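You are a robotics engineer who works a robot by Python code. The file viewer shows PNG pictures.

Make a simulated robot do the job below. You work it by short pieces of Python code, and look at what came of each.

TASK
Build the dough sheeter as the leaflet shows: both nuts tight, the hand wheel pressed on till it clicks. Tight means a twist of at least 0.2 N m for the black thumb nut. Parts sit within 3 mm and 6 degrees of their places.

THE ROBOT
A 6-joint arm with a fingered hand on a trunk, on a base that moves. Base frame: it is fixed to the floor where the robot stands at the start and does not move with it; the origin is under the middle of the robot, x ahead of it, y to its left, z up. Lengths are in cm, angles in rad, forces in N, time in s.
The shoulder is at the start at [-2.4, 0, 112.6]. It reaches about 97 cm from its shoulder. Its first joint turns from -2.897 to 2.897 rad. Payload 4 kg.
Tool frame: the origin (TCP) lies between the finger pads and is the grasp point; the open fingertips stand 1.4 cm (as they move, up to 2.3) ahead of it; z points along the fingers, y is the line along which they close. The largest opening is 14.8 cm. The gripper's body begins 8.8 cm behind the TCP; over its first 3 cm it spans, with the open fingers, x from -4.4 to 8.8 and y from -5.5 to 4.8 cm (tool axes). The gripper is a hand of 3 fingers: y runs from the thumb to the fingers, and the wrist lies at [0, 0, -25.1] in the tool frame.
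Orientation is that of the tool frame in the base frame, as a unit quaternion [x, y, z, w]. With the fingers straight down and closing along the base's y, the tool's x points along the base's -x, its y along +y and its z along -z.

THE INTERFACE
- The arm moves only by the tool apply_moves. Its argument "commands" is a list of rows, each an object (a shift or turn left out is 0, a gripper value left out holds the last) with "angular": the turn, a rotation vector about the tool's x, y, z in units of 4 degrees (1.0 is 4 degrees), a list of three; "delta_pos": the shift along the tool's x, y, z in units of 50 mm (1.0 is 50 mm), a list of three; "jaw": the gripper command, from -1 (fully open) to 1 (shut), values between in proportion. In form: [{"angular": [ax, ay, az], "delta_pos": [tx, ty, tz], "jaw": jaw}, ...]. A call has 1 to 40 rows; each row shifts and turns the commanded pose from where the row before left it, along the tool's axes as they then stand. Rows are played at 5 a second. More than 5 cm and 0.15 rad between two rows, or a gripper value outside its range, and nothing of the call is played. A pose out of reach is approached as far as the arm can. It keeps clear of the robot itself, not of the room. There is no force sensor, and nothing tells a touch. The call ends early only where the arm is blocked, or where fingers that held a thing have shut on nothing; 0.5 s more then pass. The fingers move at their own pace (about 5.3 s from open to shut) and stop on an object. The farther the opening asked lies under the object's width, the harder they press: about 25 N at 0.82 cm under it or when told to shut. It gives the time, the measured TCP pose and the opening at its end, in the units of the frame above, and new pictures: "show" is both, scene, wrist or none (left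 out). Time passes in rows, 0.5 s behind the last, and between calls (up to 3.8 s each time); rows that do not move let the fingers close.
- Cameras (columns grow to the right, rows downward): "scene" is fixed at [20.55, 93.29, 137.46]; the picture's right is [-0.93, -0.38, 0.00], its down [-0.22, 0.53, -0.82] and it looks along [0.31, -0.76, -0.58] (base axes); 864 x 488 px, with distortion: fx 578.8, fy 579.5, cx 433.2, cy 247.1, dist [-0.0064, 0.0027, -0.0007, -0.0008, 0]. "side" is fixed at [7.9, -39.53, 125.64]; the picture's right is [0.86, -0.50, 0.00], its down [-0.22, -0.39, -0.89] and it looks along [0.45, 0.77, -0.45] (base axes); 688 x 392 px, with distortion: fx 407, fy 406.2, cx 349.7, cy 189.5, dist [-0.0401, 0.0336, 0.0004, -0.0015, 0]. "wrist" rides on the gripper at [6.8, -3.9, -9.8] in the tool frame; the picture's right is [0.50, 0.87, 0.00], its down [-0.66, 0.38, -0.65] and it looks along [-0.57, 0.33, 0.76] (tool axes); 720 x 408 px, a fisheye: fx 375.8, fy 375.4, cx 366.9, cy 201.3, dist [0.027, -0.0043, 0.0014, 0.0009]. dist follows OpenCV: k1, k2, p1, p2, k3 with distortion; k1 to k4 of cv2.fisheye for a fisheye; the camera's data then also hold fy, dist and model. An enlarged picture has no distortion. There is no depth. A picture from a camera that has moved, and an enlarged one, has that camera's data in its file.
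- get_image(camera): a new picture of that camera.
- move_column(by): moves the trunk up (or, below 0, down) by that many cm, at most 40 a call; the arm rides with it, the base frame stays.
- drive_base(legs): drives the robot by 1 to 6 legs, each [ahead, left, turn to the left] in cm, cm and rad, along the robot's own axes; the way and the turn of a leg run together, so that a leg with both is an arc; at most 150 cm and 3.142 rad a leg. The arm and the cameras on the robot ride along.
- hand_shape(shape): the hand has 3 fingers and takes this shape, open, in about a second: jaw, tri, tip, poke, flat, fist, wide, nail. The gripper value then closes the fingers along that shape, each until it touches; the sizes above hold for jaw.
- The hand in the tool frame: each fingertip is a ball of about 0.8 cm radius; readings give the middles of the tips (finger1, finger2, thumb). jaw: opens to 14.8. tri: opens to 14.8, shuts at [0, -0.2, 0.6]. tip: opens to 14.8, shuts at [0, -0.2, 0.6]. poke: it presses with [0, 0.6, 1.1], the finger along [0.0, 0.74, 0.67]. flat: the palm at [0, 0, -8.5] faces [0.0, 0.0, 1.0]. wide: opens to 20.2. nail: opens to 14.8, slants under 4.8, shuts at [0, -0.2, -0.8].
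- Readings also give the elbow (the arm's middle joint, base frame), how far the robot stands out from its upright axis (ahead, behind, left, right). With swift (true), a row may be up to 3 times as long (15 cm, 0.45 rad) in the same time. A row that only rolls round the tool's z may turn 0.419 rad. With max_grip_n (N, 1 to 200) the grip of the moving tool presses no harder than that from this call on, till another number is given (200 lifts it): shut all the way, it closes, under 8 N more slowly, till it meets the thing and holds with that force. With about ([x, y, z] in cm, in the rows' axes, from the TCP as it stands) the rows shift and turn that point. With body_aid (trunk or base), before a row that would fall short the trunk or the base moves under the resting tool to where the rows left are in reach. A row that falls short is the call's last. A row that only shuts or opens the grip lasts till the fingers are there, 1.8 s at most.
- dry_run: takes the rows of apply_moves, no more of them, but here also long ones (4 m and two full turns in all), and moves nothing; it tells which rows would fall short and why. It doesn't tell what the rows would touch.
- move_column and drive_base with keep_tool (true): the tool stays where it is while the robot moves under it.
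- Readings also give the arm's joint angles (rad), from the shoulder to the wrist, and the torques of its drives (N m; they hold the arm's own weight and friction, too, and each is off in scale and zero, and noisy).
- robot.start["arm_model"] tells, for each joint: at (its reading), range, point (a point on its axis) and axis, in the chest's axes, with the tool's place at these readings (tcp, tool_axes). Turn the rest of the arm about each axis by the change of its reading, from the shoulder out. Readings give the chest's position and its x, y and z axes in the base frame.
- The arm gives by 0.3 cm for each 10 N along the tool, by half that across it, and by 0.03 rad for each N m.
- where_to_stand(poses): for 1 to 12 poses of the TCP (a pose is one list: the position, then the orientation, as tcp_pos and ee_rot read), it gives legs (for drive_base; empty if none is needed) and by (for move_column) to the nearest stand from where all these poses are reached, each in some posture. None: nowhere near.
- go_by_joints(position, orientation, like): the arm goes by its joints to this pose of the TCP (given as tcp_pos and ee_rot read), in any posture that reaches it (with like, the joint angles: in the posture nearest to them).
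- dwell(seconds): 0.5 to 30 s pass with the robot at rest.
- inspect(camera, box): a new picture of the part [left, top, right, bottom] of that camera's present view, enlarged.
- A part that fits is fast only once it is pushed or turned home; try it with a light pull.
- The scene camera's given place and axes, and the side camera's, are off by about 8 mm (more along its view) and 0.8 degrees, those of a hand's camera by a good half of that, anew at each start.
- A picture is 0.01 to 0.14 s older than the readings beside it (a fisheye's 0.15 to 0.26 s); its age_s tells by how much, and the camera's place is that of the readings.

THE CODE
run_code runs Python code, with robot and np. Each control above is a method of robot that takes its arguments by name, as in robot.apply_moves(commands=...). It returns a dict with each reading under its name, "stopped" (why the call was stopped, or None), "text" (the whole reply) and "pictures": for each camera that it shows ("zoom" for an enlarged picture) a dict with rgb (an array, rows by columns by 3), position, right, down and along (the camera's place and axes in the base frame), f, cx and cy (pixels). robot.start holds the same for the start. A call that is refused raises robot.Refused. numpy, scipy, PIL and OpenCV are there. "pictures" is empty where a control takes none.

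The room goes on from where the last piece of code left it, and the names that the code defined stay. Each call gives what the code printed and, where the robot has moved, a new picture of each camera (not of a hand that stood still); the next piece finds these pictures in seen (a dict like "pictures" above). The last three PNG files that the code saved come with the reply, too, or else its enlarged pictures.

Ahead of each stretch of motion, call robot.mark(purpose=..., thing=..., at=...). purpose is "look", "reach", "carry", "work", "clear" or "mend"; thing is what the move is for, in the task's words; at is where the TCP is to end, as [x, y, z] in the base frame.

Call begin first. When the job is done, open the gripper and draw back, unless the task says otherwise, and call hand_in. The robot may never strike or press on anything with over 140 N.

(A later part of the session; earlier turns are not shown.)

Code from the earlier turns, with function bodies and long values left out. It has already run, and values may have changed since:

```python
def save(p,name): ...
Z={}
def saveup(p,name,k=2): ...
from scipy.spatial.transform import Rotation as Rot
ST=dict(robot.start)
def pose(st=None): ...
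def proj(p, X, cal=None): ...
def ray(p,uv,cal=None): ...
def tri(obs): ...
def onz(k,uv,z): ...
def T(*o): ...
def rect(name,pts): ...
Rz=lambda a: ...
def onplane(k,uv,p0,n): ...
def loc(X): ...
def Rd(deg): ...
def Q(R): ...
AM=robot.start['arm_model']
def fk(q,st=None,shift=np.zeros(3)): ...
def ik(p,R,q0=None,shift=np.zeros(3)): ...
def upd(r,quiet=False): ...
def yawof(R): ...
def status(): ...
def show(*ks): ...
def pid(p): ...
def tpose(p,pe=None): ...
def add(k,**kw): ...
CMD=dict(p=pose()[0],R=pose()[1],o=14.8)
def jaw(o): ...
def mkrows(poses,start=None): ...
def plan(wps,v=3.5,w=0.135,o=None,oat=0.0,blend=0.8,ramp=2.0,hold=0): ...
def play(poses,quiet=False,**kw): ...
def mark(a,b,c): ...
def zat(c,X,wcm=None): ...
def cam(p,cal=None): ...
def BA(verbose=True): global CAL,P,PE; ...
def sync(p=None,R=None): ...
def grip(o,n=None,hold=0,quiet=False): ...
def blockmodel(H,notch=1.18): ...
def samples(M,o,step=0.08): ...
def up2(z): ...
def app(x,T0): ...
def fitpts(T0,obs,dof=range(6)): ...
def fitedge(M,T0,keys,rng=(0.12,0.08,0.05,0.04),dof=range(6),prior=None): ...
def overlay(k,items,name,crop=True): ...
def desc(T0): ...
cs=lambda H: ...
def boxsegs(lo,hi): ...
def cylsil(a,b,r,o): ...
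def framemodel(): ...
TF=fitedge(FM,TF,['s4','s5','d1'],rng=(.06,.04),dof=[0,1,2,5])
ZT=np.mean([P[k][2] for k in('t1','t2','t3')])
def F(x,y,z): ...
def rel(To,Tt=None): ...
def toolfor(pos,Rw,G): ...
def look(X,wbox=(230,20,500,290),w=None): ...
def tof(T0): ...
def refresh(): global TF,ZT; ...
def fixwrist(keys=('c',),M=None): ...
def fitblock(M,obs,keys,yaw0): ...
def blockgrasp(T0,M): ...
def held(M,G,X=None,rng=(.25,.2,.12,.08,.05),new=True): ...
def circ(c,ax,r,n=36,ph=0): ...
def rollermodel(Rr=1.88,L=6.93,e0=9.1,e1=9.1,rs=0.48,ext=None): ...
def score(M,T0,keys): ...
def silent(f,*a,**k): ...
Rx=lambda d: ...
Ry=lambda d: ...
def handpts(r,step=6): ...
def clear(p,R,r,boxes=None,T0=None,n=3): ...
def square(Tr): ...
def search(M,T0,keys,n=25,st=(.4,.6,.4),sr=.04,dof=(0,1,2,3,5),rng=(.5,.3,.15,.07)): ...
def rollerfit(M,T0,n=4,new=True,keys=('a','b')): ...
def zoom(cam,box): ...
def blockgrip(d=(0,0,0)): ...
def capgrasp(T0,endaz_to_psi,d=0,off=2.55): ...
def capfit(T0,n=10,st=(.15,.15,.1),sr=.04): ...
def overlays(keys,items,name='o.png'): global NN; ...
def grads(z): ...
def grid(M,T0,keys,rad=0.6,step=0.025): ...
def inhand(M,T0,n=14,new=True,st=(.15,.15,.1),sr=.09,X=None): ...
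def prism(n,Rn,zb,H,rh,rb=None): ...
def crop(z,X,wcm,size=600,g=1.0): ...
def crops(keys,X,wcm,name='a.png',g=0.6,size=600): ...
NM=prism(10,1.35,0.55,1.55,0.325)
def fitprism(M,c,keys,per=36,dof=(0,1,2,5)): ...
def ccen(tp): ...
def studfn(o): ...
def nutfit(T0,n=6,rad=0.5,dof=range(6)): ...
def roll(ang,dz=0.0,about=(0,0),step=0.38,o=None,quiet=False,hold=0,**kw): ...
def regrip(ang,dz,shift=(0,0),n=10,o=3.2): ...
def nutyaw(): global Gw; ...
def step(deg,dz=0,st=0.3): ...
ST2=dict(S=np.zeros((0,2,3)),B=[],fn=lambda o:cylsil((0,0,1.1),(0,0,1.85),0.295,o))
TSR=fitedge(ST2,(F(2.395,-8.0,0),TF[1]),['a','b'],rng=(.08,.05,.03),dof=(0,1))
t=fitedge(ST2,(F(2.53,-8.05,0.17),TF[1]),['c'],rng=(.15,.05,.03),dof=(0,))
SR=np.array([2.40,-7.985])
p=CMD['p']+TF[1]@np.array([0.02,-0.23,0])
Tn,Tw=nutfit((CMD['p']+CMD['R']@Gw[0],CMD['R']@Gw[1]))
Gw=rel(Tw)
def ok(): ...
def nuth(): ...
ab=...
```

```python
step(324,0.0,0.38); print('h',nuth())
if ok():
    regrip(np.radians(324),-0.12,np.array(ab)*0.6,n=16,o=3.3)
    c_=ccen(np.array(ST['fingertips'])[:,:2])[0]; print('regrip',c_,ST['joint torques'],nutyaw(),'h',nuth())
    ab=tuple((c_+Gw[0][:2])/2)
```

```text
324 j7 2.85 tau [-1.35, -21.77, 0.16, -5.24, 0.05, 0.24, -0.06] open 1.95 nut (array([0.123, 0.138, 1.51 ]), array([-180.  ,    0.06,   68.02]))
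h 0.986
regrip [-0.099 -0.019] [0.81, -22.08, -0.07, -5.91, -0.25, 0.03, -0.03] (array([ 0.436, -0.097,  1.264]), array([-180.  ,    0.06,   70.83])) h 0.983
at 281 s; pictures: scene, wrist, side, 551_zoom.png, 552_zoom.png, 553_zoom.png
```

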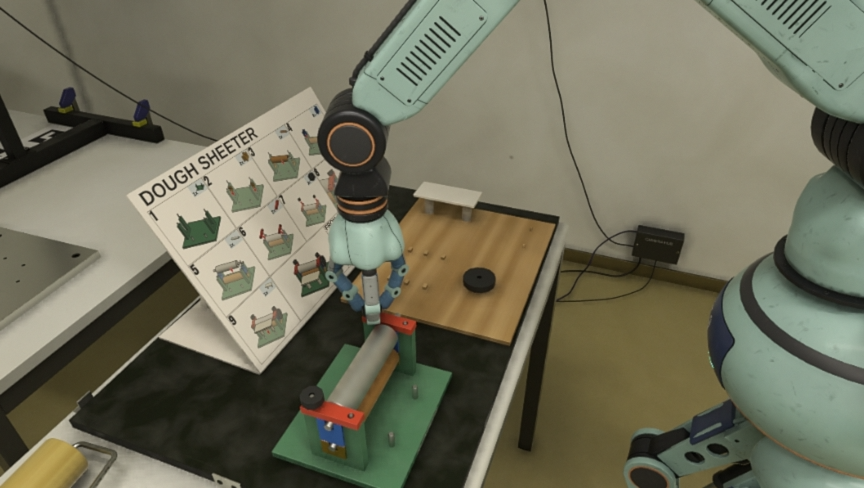

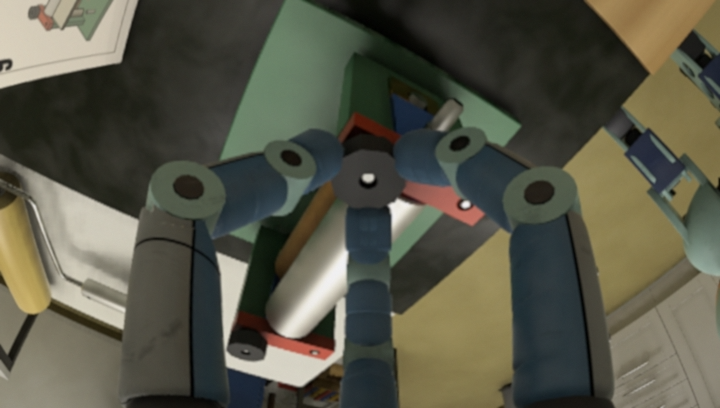

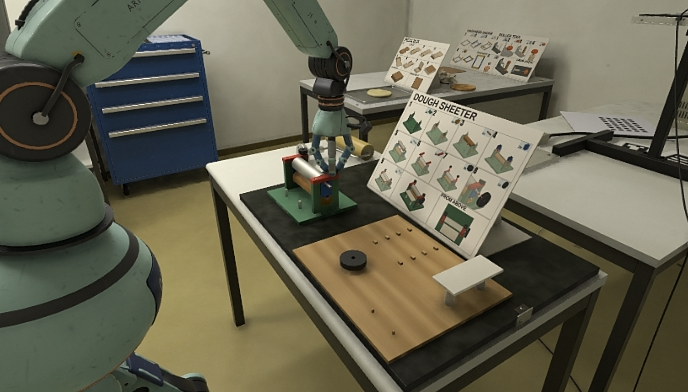

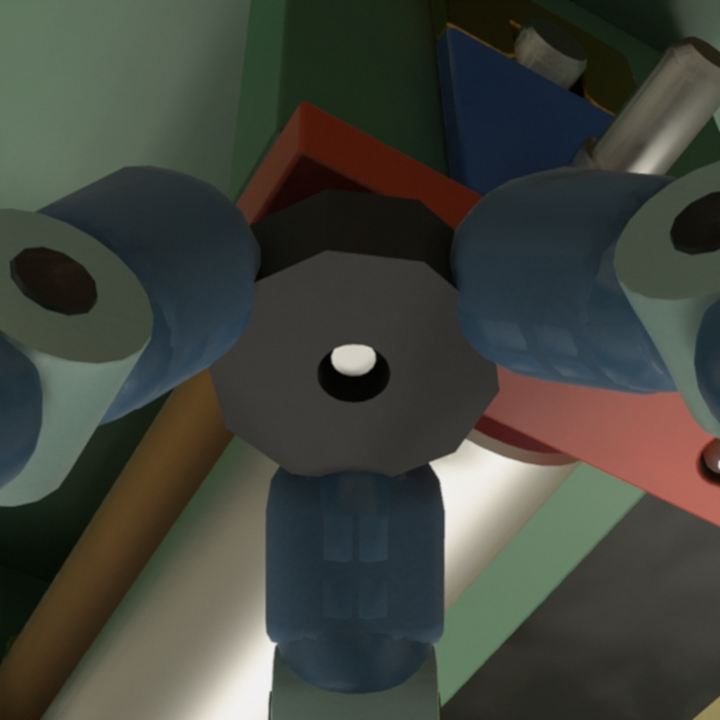

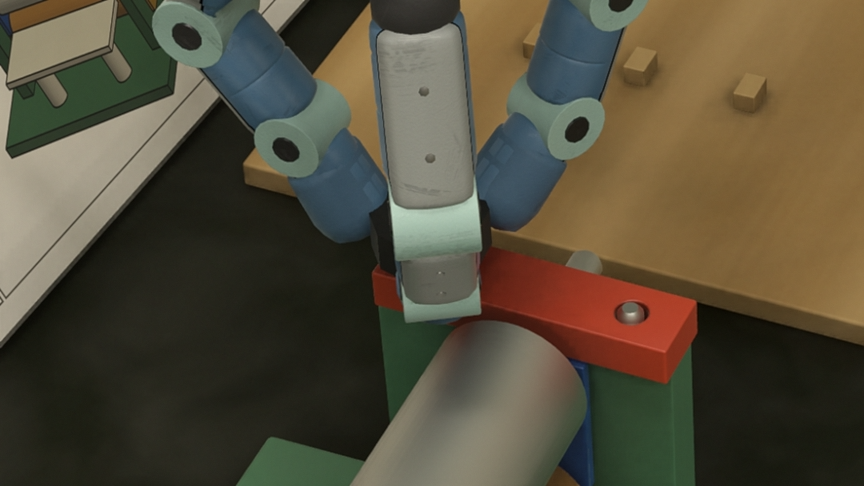

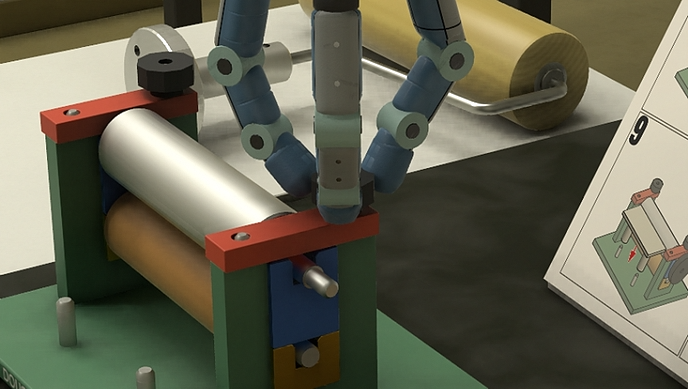

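```python
Gw=(np.array([-0.05,-0.1,1.75]),Gw[1]); print(nutyaw())
ab=tuple((c_+Gw[0][:2])/2); print(ab)
if Gw[0][2]>1.55 and np.linalg.norm(ab)<0.25:
    t7=step(220,0.04,0.36)
    for i in range(4):
        if t7>0.29 or ST['stopped'] or abs(ST['joint torques'][0]+1.0)>6: break
        t7=step(24,0,0.22)
    status(); print(nuth()); crops(['a','b'],F(*SR,1.5),6,'b.png',size=800)
```

```text
(array([ 0.082, -0.134,  1.774]), array([-180.  ,    0.06,   68.03]))
(np.float64(-0.008530122819072561), np.float64(-0.07637251694044293))
220 j7 1.028 tau [-1.48, -21.88, 0.26, -7.55, 0.22, -0.66, 0.13] open 2.29 nut (array([ 0.104, -0.068,  1.814]), array([-180.  ,    0.06,   59.61]))
24 j7 1.445 tau [-1.11, -22.65, -0.21, -7.82, 0.23, -1.0, 0.14] open 2.19 nut (array([ 0.154, -0.017,  1.783]), array([-180.  ,    0.06,   54.65]))
24 j7 1.873 tau [-0.87, -21.05, 0.19, -5.38, 0.08, 0.79, 0.21] open 2.14 nut (array([-0.392,  0.282,  2.489]), array([-180.  ,    0.06,   50.66]))
24 j7 2.281 tau [-1.48, -20.6, 0.1, -4.82, 0.62, 0.88, 0.33] open 2.08 nut (array([-0.387,  0.304,  2.331]), array([-180.  ,    0.06,   51.75]))
t 285.8 stopped None tcp [50.63 41.69 85.94] yaw 160.66 zaxis [-0.002 -0.002 -1.   ] open 2.08 
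 tips [[1.67, 0.33, 0.45], [-1.3, 1.38, 0.61], [0.04, -1.67, 0.53]] 
 q [-0.328, 0.717, 0.0, 1.587, -0.068, 0.716, 2.281] tau [-1.48, -20.6, 0.1, -4.82, 0.62, 0.88, 0.33] chest [-5.37, 23.95, 112.95]
0.922
at 286 s; pictures: scene, wrist, side, b.png
```

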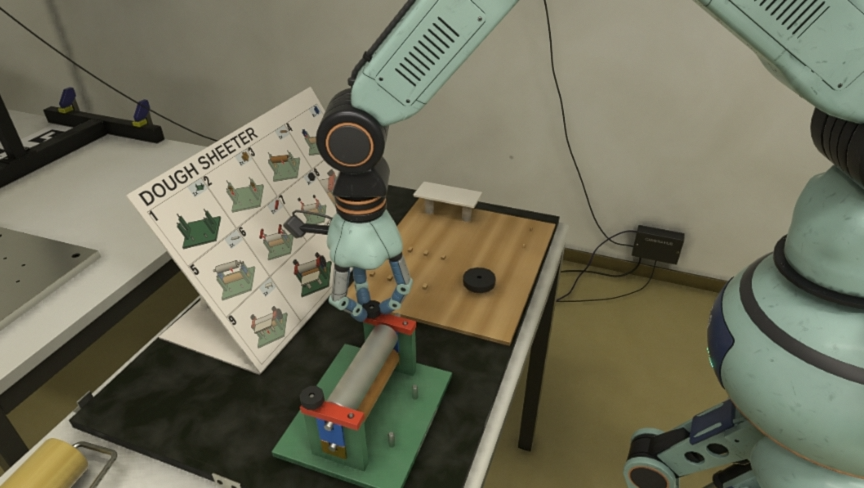

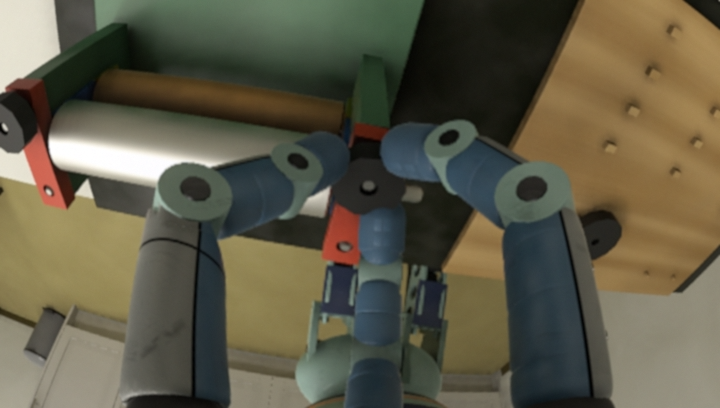

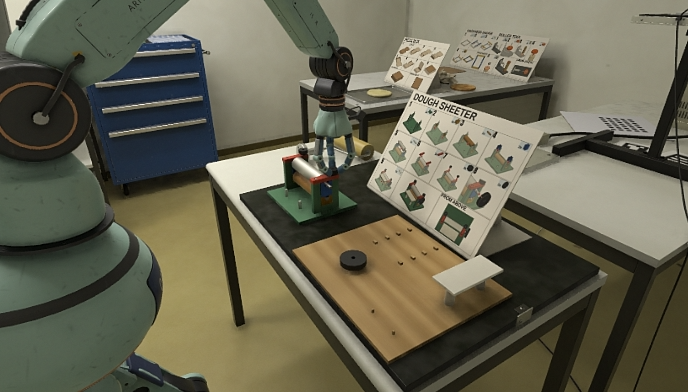

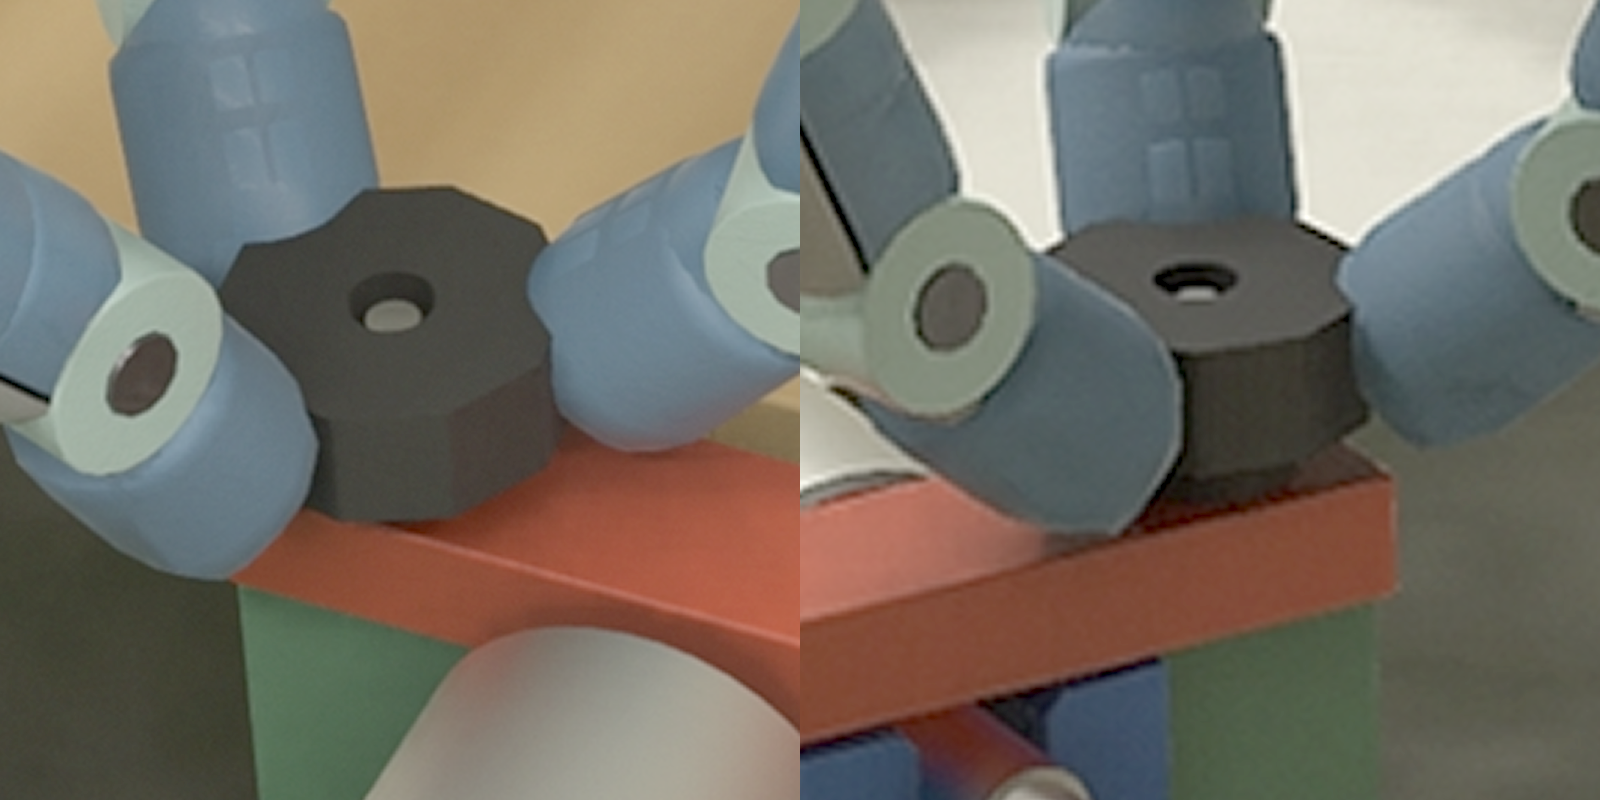

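```python
Gw=(np.array([0.05,0.0,1.78]),Gw[1])
t7=step(20,0,0.2); status()
X=np.r_[P['wh'][:2],75.6]; Z['wa']=zat('scene',X); Z['wb']=zat('side',X)
crops(['wa','wb'],X,8,'a.png',size=800)
Z['sa']=zat('scene',F(0,-10,-0.8)); Z['sb']=zat('side',F(0,-10,-0.8)); crops(['sa','sb'],F(0,-10,-0.8),5,'b.png',size=800,g=0.8)
```

```text
20 j7 2.632 tau [-1.86, -21.01, 0.13, -3.5, 0.75, 1.19, 0.43] open 2.14 nut (array([-0.112,  0.092,  1.743]), array([-180.  ,    0.06,   19.18]))
t 286.5 stopped None tcp [50.58 41.7  85.91] yaw 140.63 zaxis [ 0.001 -0.003 -1.   ] open 2.14 
 tips [[1.67, 0.3, 0.46], [-1.15, 1.48, 0.49], [0.04, -1.67, 0.53]] 
 q [-0.328, 0.714, 0.0, 1.592, -0.068, 0.709, 2.632] tau [-1.86, -21.01, 0.13, -3.5, 0.75, 1.19, 0.43] chest [-5.38, 24.02, 113.02]
at 286 s; pictures: scene, wrist, side, a.png, b.png
```

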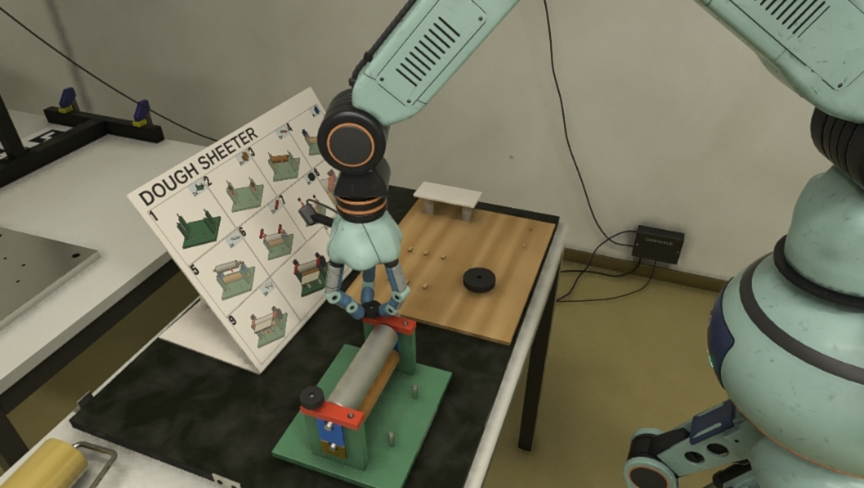

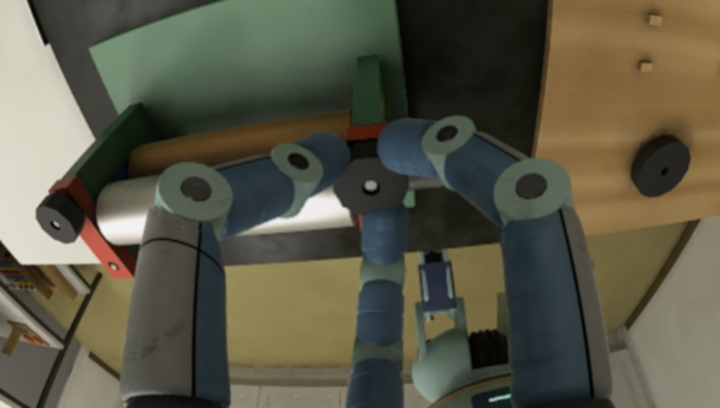

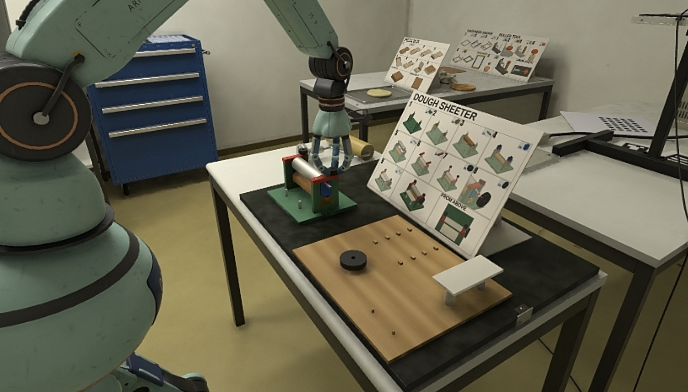

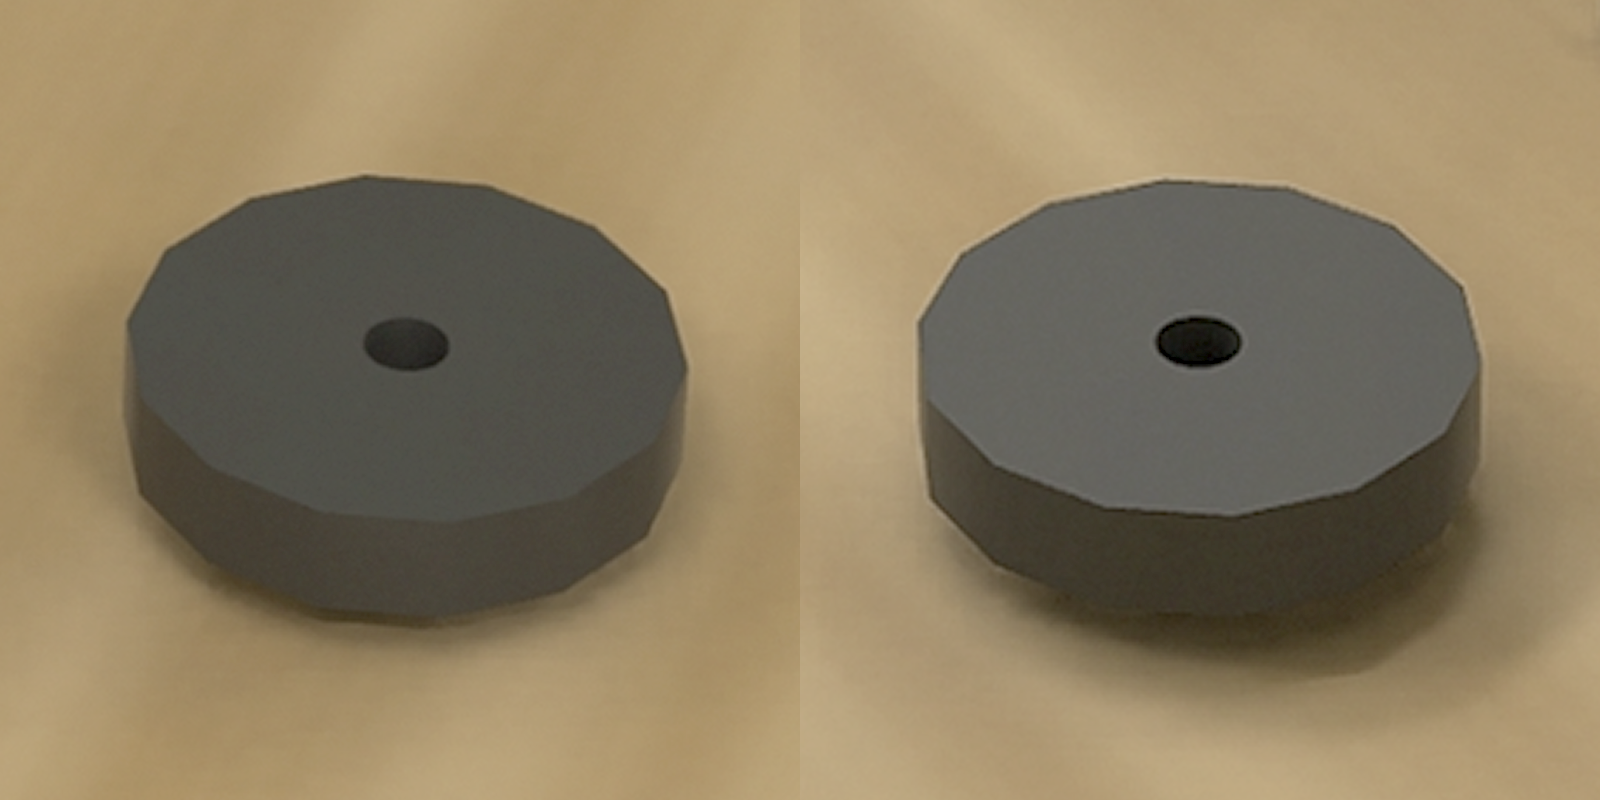

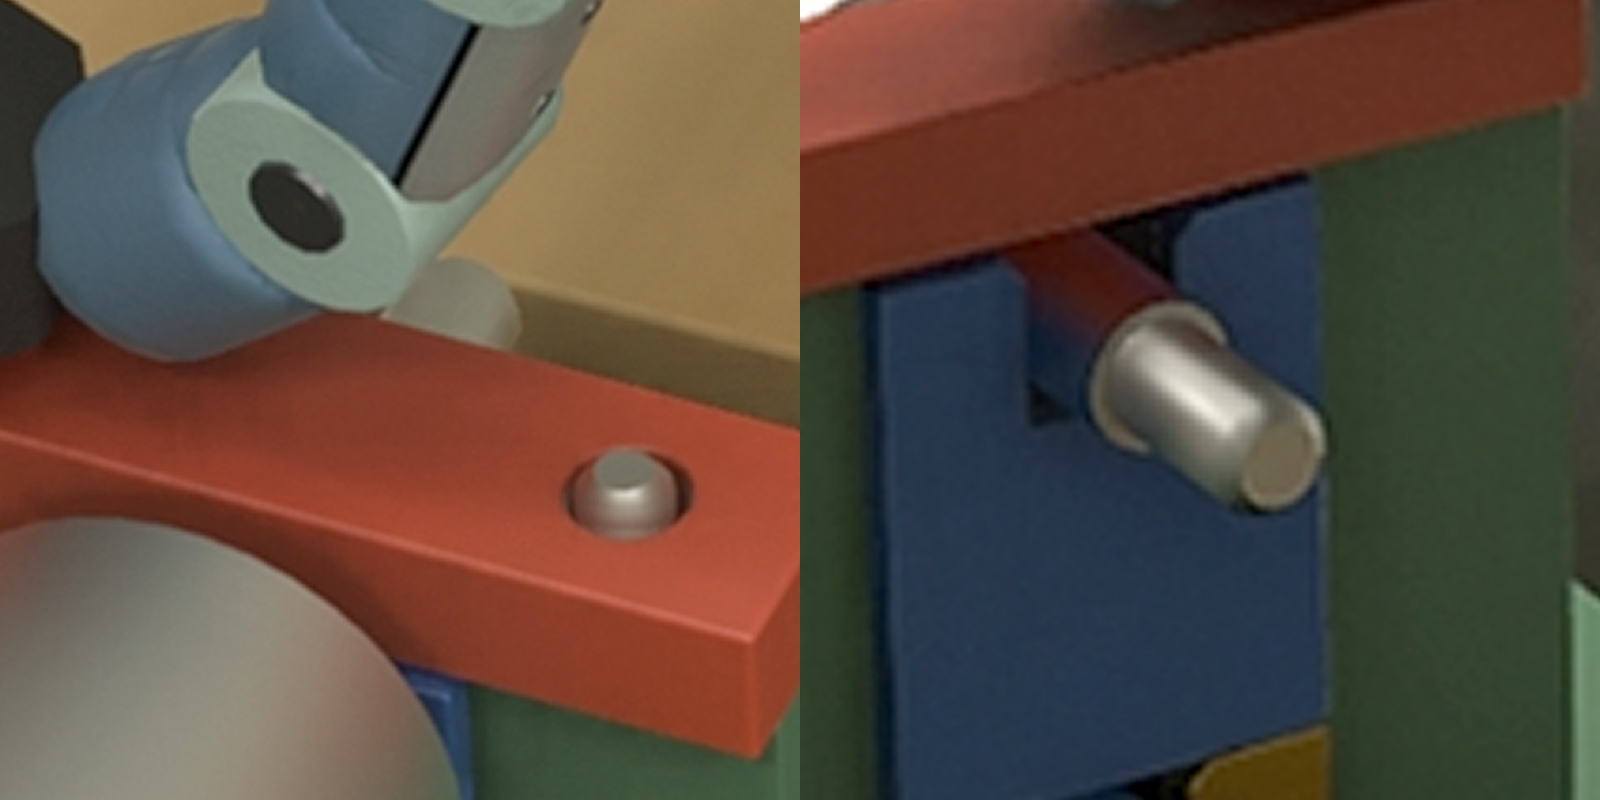

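```python
res=[]
for Rn,zb,H in ((2.8,0.5,1.72),(2.8,0.6,1.8),(2.8,0.55,1.7),(2.83,0.5,1.72),(2.77,0.5,1.72),(2.8,0.45,1.72)):
    M=prism(14,Rn,zb,H,0.425); t=silent(fitprism,M,np.r_[P['wh'][:2],ZT],['wa','wb'],per=360/14); res.append((round(float(score(M,t,['wa','wb'])),3),Rn,zb,H,desc(t)))
for r_ in sorted(res,key=lambda a:-a[0]): print(r_)
Z['l1']=zoom('side',(420,165,510,250)); Z['l2']=zoom('side',(385,170,440,215)); Z['l3']=zoom('scene',(225,295,315,360))
show('l1','l3')
```

```text
(1.354, 2.8, 0.6, 1.8, (array([42.663, 18.733, 74.503]), array([ 0. ,  0. , 13.9])))
(1.346, 2.8, 0.55, 1.7, (array([42.66 , 18.737, 74.596]), array([ 0.  ,  0.  , 14.05])))
(1.33, 2.8, 0.5, 1.72, (array([42.664, 18.733, 74.586]), array([  0.  ,   0.  , -12.05])))
(1.32, 2.77, 0.5, 1.72, (array([42.661, 18.73 , 74.585]), array([ 0.  ,  0.  , 14.48])))
(1.261, 2.8, 0.45, 1.72, (array([42.663, 18.735, 74.582]), array([  0.  ,   0.  , -11.89])))
(1.046, 2.83, 0.5, 1.72, (array([42.669, 18.734, 74.584]), array([0. , 0. , 7.3])))
at 286 s; pictures: a.png, b.png
```

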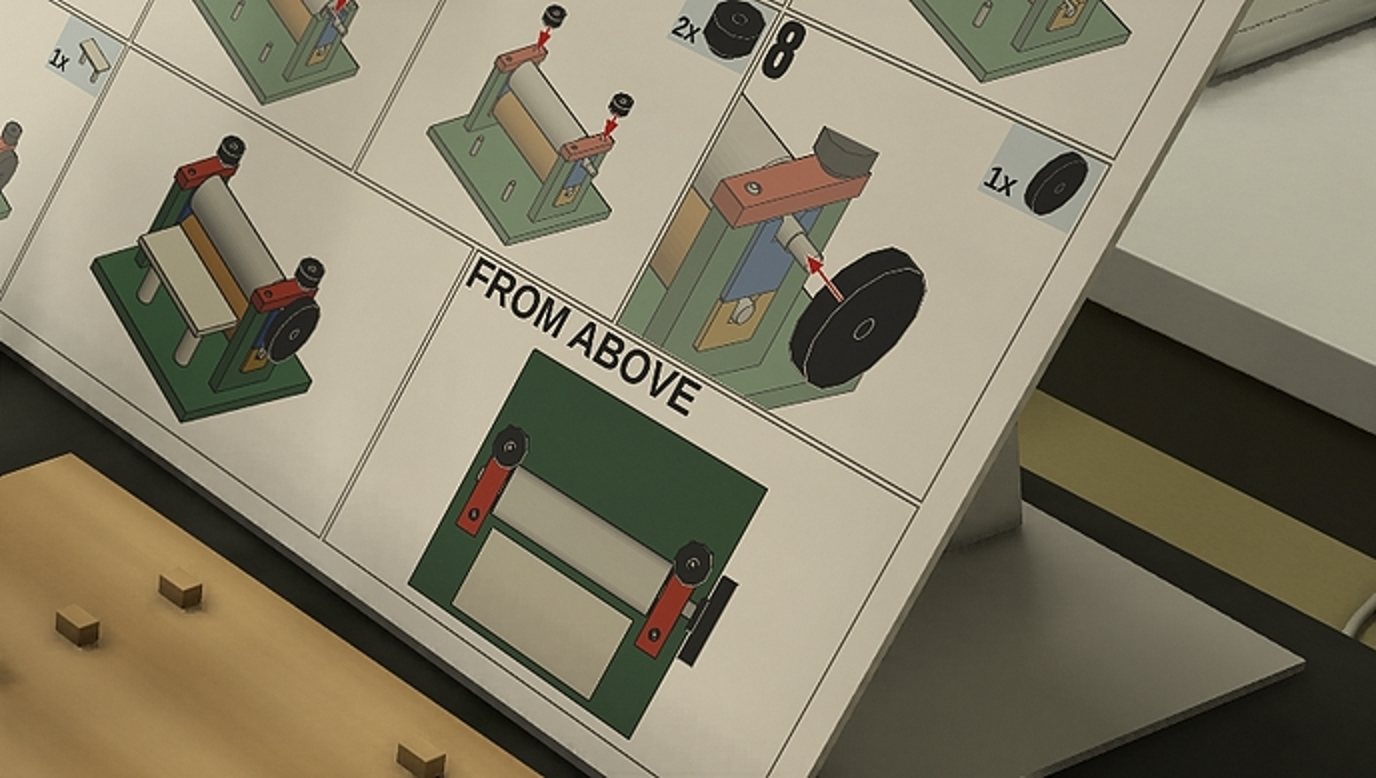

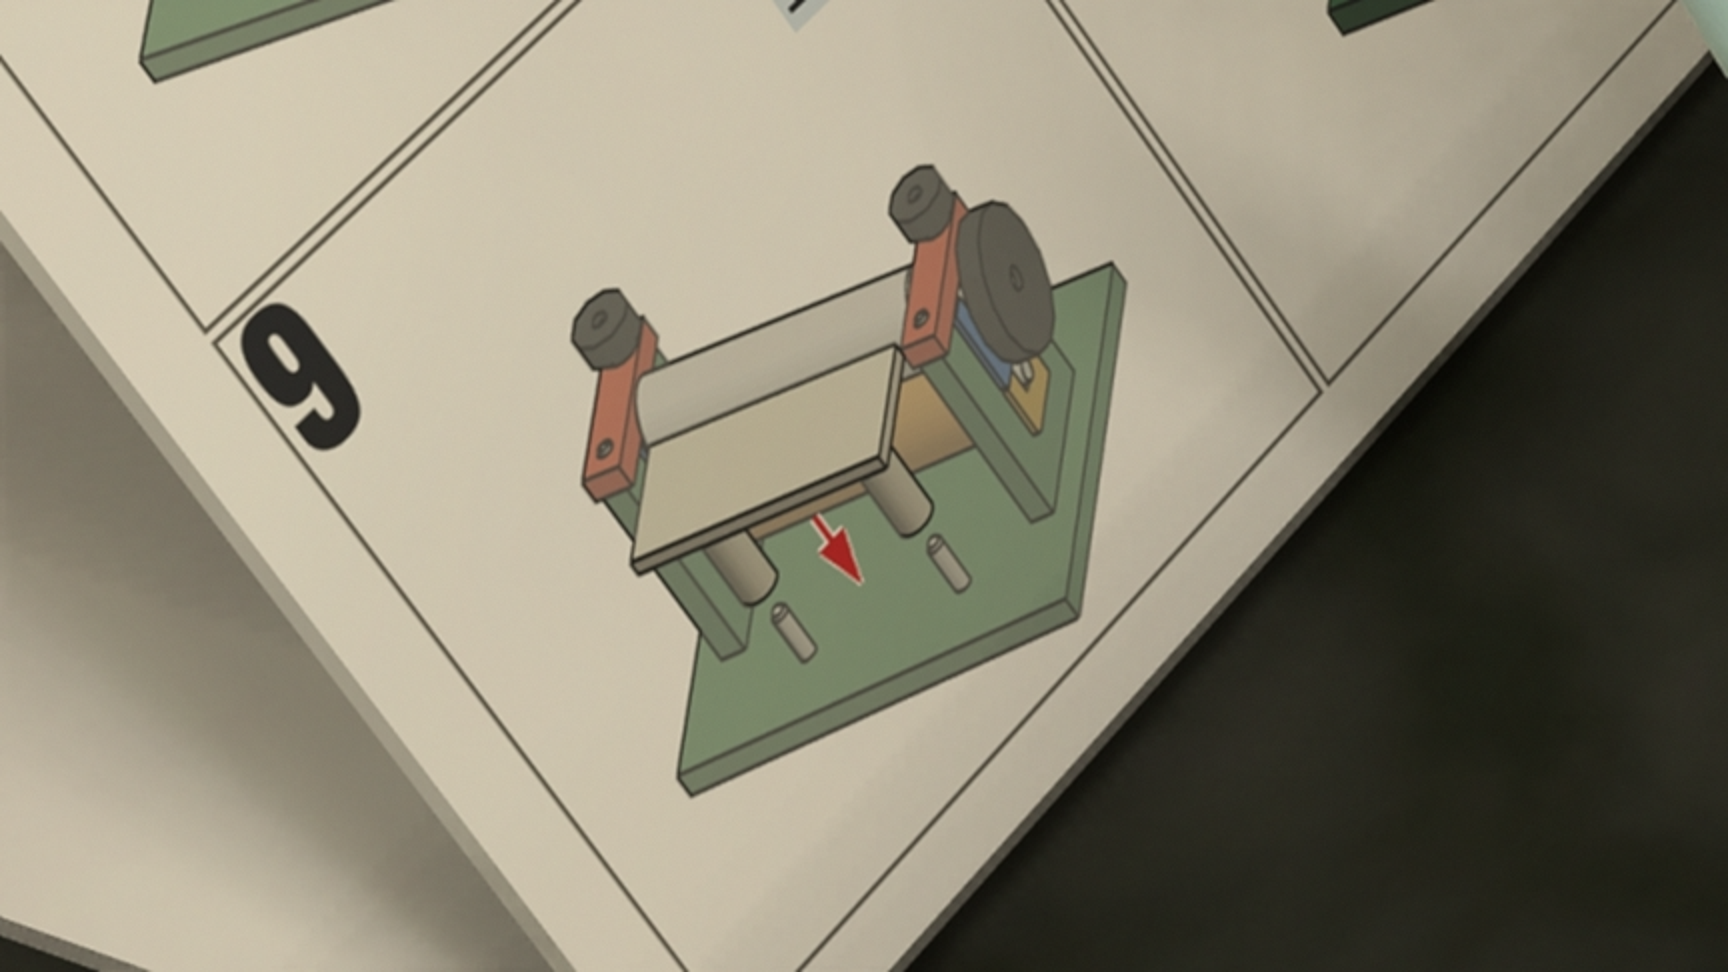

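```python
HM=prism(14,2.79,0.54,1.73,0.425); TH=fitprism(HM,np.r_[P['wh'][:2],ZT],['wa','wb'],per=360/14); print(desc(TH))
Rh=TF[1]@Rx(90)@Rz(np.radians(-2.62))
for psi in (-117.4,-150,-177,-87):
    Rg=Rd(psi); q=ik(TH[0]+[0,0,1.75],Rg,np.array(ST['joint angles'])); 
    print(psi,q)
    q0=np.array(q[0] if isinstance(q,tuple) else q)
    for s in np.linspace(0.1,1,10):
        Rs=Rot.from_rotvec(TF[1][:,0]*s*np.pi/2).as_matrix()@Rg; pp=(1-s)*(TH[0]+[0,0,7])+s*F(0,-14,-0.81)
        q=ik(pp,Rs,q0); q0=np.array(q[0] if isinstance(q,tuple) else q)
        if psi==-117.4 or s>0.99: print('  ',round(s,1),q)
print(fk(q0)[2])
```

```text
score 1.3876557
(array([42.661, 18.733, 74.571]), array([ 0.  ,  0.  , 14.39]))
-117.4 (array([ 0.111,  0.758, -0.   ,  1.951,  0.049,  0.302,  0.318]), np.float64(3.5124914560983185e-07))
   0.1 (array([ 0.158,  0.65 ,  0.   ,  1.947,  0.388,  0.477, -0.033]), np.float64(6.152377363396562e-08))
   0.2 (array([ 0.199,  0.686, -0.   ,  1.902,  0.618,  0.595, -0.269]), np.float64(3.480937321466984e-08))
   0.3 (array([ 0.234,  0.735, -0.   ,  1.851,  0.77 ,  0.728, -0.421]), np.float64(1.9012082859810732e-08))
   0.4 (array([ 0.262,  0.796, -0.   ,  1.795,  0.879,  0.868, -0.523]), np.float64(1.219180775704459e-08))
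   0.5 (array([ 0.281,  0.867, -0.   ,  1.733,  0.964,  1.009, -0.594]), np.float64(1.0011760459182755e-08))
   0.6 (array([ 0.291,  0.947, -0.   ,  1.665,  1.036,  1.15 , -0.644]), np.float64(9.812037298604327e-09))
   0.7 (array([ 0.292,  1.034, -0.   ,  1.591,  1.102,  1.289, -0.677]), np.float64(1.0343978727693631e-08))
   0.8 (array([ 0.283,  1.126, -0.   ,  1.51 ,  1.168,  1.428, -0.698]), np.float64(1.12222507197399e-08))
   0.9 (array([ 0.264,  1.223, -0.   ,  1.42 ,  1.238,  1.565, -0.705]), np.float64(1.2426516926674982e-08))
   1.0 (array([ 0.236,  1.323, -0.   ,  1.321,  1.316,  1.7  , -0.699]), np.float64(1.413067839328682e-08))
-150 (array([ 0.111,  0.757, -0.   ,  1.951,  0.049,  0.302,  0.887]), np.float64(2.7225303494260967e-07))
   1.0 (array([ 0.236,  1.323,  0.   ,  1.321,  1.316,  1.7  , -0.13 ]), np.float64(1.4128421342350072e-08))
-177 (array([ 0.111,  0.757, -0.   ,  1.951,  0.049,  0.302,  1.359]), np.float64(2.071576141211931e-07))
   1.0 (array([0.236, 1.323, 0.   , 1.322, 1.316, 1.7  , 0.341]), np.float64(1.41269223828005e-08))
-87 (array([ 0.111,  0.758,  0.   ,  1.95 ,  0.049,  0.302, -0.212]), np.float64(4.2507592171575684e-07))
   1.0 (array([ 0.236,  1.323, -0.   ,  1.321,  1.316,  1.7  , -1.23 ]), np.float64(1.4132668267573577e-08))
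[[ -4.617  24.017  96.02 ]
 [ -2.406  24.011 112.624]
 [  8.449  21.43  113.956]
 [ 34.169  15.183 113.297]
 [ 41.431  13.137 104.357]
 [ 49.511  10.491  82.442]
 [ 49.191  17.484  82.442]]
at 286 s; pictures: none, as the robot has not moved
```

```python
print(AM['range'])
p0=CMD['p'].copy()
gH=np.r_[TH[0][:2],ZT+1.78]; RH=Rd(-114.4)
mark('clear','black thumb nut',p0+[0,0,3])
grip(3.4,quiet=True)
mark('reach','hand wheel',gH)
ps=plan([(p0+[0,0,1.2],None,1.0),(p0+[0,0,2.8],None,1.8),(p0+[-1.5,-5,3],Rd(-195)),(gH+[0.2,0.8,6],RH),(gH+[0,0,1.4],RH,1.6)],w=0.145,o=6.8,oat=0.12,ramp=1.5,hold=2)
play(ps)
HB=(250,50,490,290)
look(TH[0]+[0,0,1],wbox=HB)
Tw=silent(search,HM,TH,['c'],n=8,st=(.15,.15,.1),sr=.02,dof=(0,1,2,5),rng=(.3,.2,.12,.07,.05))
print(desc(Tw),desc(TH)); Gw=rel(Tw); print('in hand',Gw[0]); overlays(['c'],[(HM,Tw)],'a.png')
Z['sa']=zat('scene',F(0,-9,-0.3)); Z['sb2']=zat('side',F(0,-9,-0.3)); crops(['sa','sb2'],F(0,-9,0),9,'b.png',size=800,g=0.8)
```

```text
[[-2.86234, 2.86234], [-1.46608, 2.05949], [0.0, 0.0], [0.03491, 2.56563], [-2.86234, 2.86234], [-2.00713, 2.00713], [-3.00197, 3.00197]]
t 292.3 stopped None tcp [42.64 18.57 77.61] yaw -114.50 zaxis [-0.003  0.001 -1.   ] open 6.67 
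 tips [[3.68, 2.06, 0.57], [-3.56, 2.11, 0.63], [-0.05, -4.18, 0.59]] 
 q [0.115, 0.723, 0.0, 1.962, 0.052, 0.33, 0.262] tau [0.45, -19.92, 0.04, -3.99, 0.02, 0.03, -0.07] chest [-5.39, 24.04, 113.08]
 rows 22 err [-0.021 -0.163 -0.139] [ 0.034  0.158 -0.095]
(array([42.735, 18.771, 74.564]), array([ 0.  ,  0.  , 14.46])) (array([42.661, 18.733, 74.571]), array([ 0.  ,  0.  , 14.39]))
in hand [0.065 0.051 3.185]
at 292 s; pictures: scene, wrist, side, a.png, b.png
```

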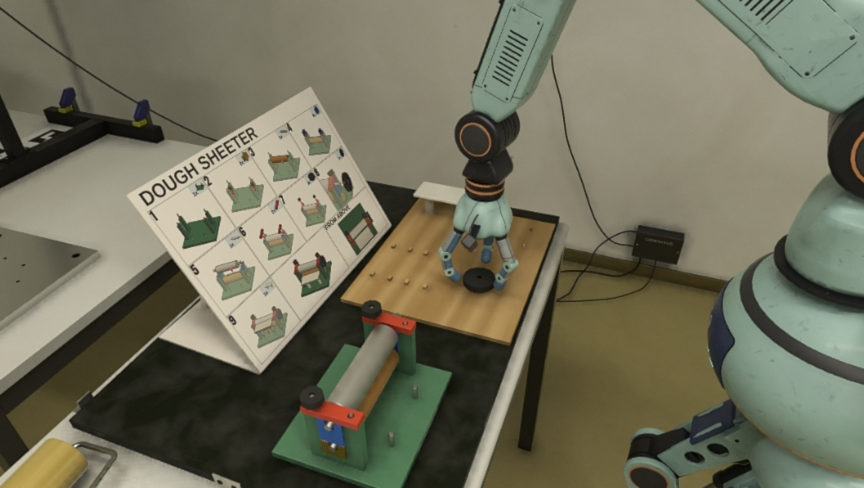

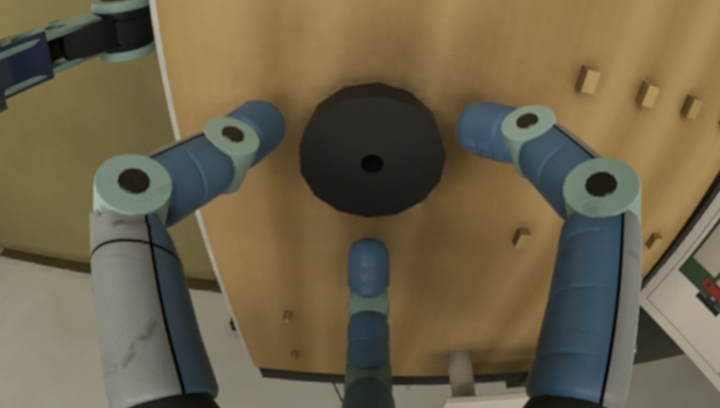

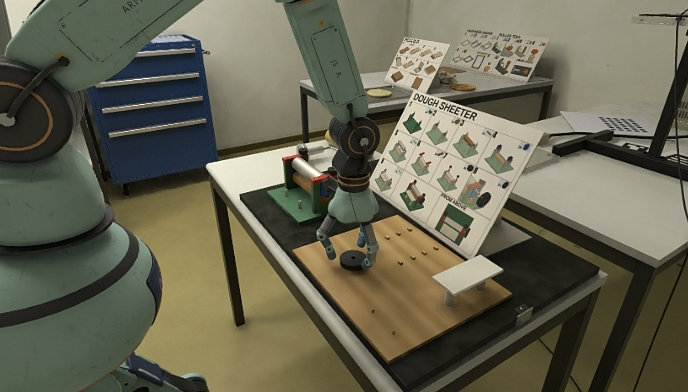

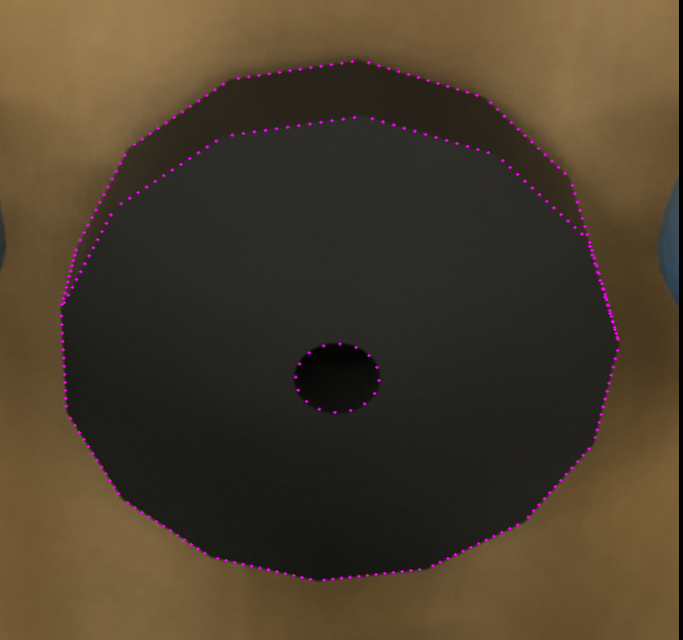

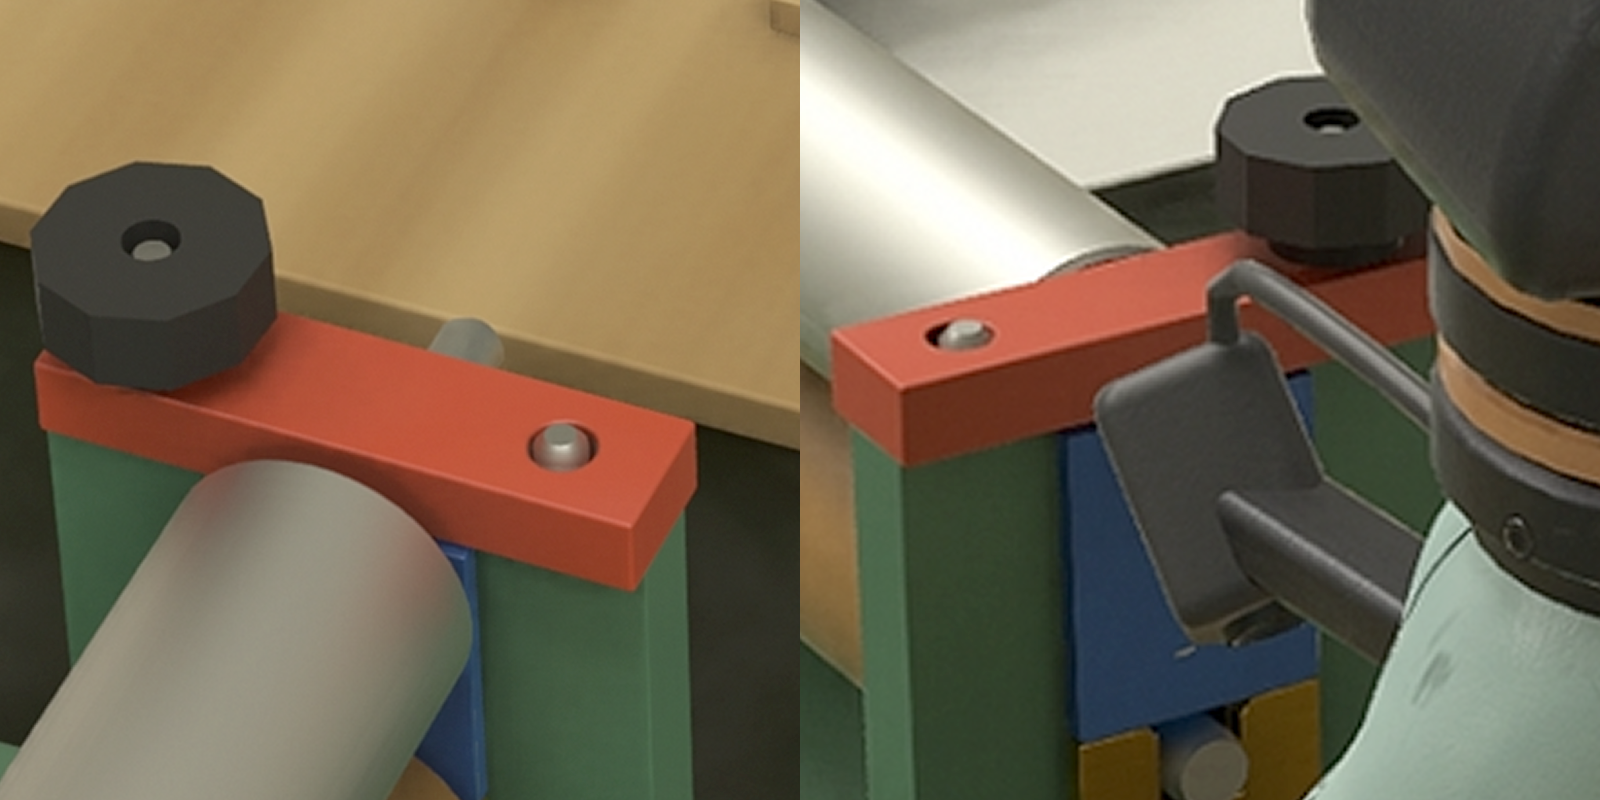

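```python
g2=CMD['p']+CMD['R']@np.array([0.065,0.0,1.37])
play(plan([(g2,None)],v=0.7,ramp=1),quiet=True)
grip(0,16,hold=2)
Z['c']=zoom('wrist',HB)
Tw=silent(search,HM,(TH[0]+[.07,.04,.05],TH[1]),['c'],n=8,st=(.1,.1,.1),sr=.03,dof=range(6),rng=(.3,.2,.12,.07,.05)); Gw=rel(Tw); print('in hand',desc(Gw))
def shaftfn(o):
    S=cylsil((0,0.22,0),(0,1.3 if o[1]<0 else 0.7,0),0.39,o)
    if o[1]<0:
        S+=circ((0,0,0),1,0.255,14)
        S+=[(a,b) for a,b in circ((0,1.45,0),1,0.49,24) if (o-(a+b)/2)@((a+b)/2*[1,0,1])>0]
    S+=[(a,b) for a,b in circ((0,0.2,0),1,0.39,20) if ((o-(a+b)/2)@((a+b)/2*[1,0,1])>0)==(o[1]>0)]
    return S
SH=dict(S=np.zeros((0,2,3)),B=[],fn=shaftfn)
TSH=search(SH,(F(-0.05,-10.9,-0.81),TF[1]),['sa','sb'],n=10,st=(.05,.05,.05),sr=0,dof=(0,1,2),rng=(.1,.06,.04)); print(desc(tof(TSH)))
overlays(['sa','sb'],[(SH,TSH)],'a.png'); overlays(['c'],[(HM,Tw)],'b.png')
```

```text
t 294.8 stopped None tcp [42.64 18.76 76.46] yaw -114.50 zaxis [-0.003  0.001 -1.   ] open 4.91 
 tips [[2.72, 1.59, 0.58], [-2.97, 1.76, 0.47], [-0.06, -2.97, 0.59]] 
 q [0.112, 0.754, 0.0, 1.953, 0.054, 0.305, 0.262] tau [0.04, -19.72, 0.32, -3.8, 0.05, 0.08, -0.05] chest [-5.39, 24.04, 113.08]
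in hand (array([-0.054,  0.181,  1.769]), array([-179.93,    0.13,   49.99]))
scores [np.float32(0.963), np.float32(0.845), np.float32(0.842), np.float32(0.842), np.float32(0.841), np.float32(0.839)]
(array([ -0.062, -11.087,  -0.773]), array([0., 0., 0.]))
at 295 s; pictures: scene, wrist, side, a.png, b.png
```

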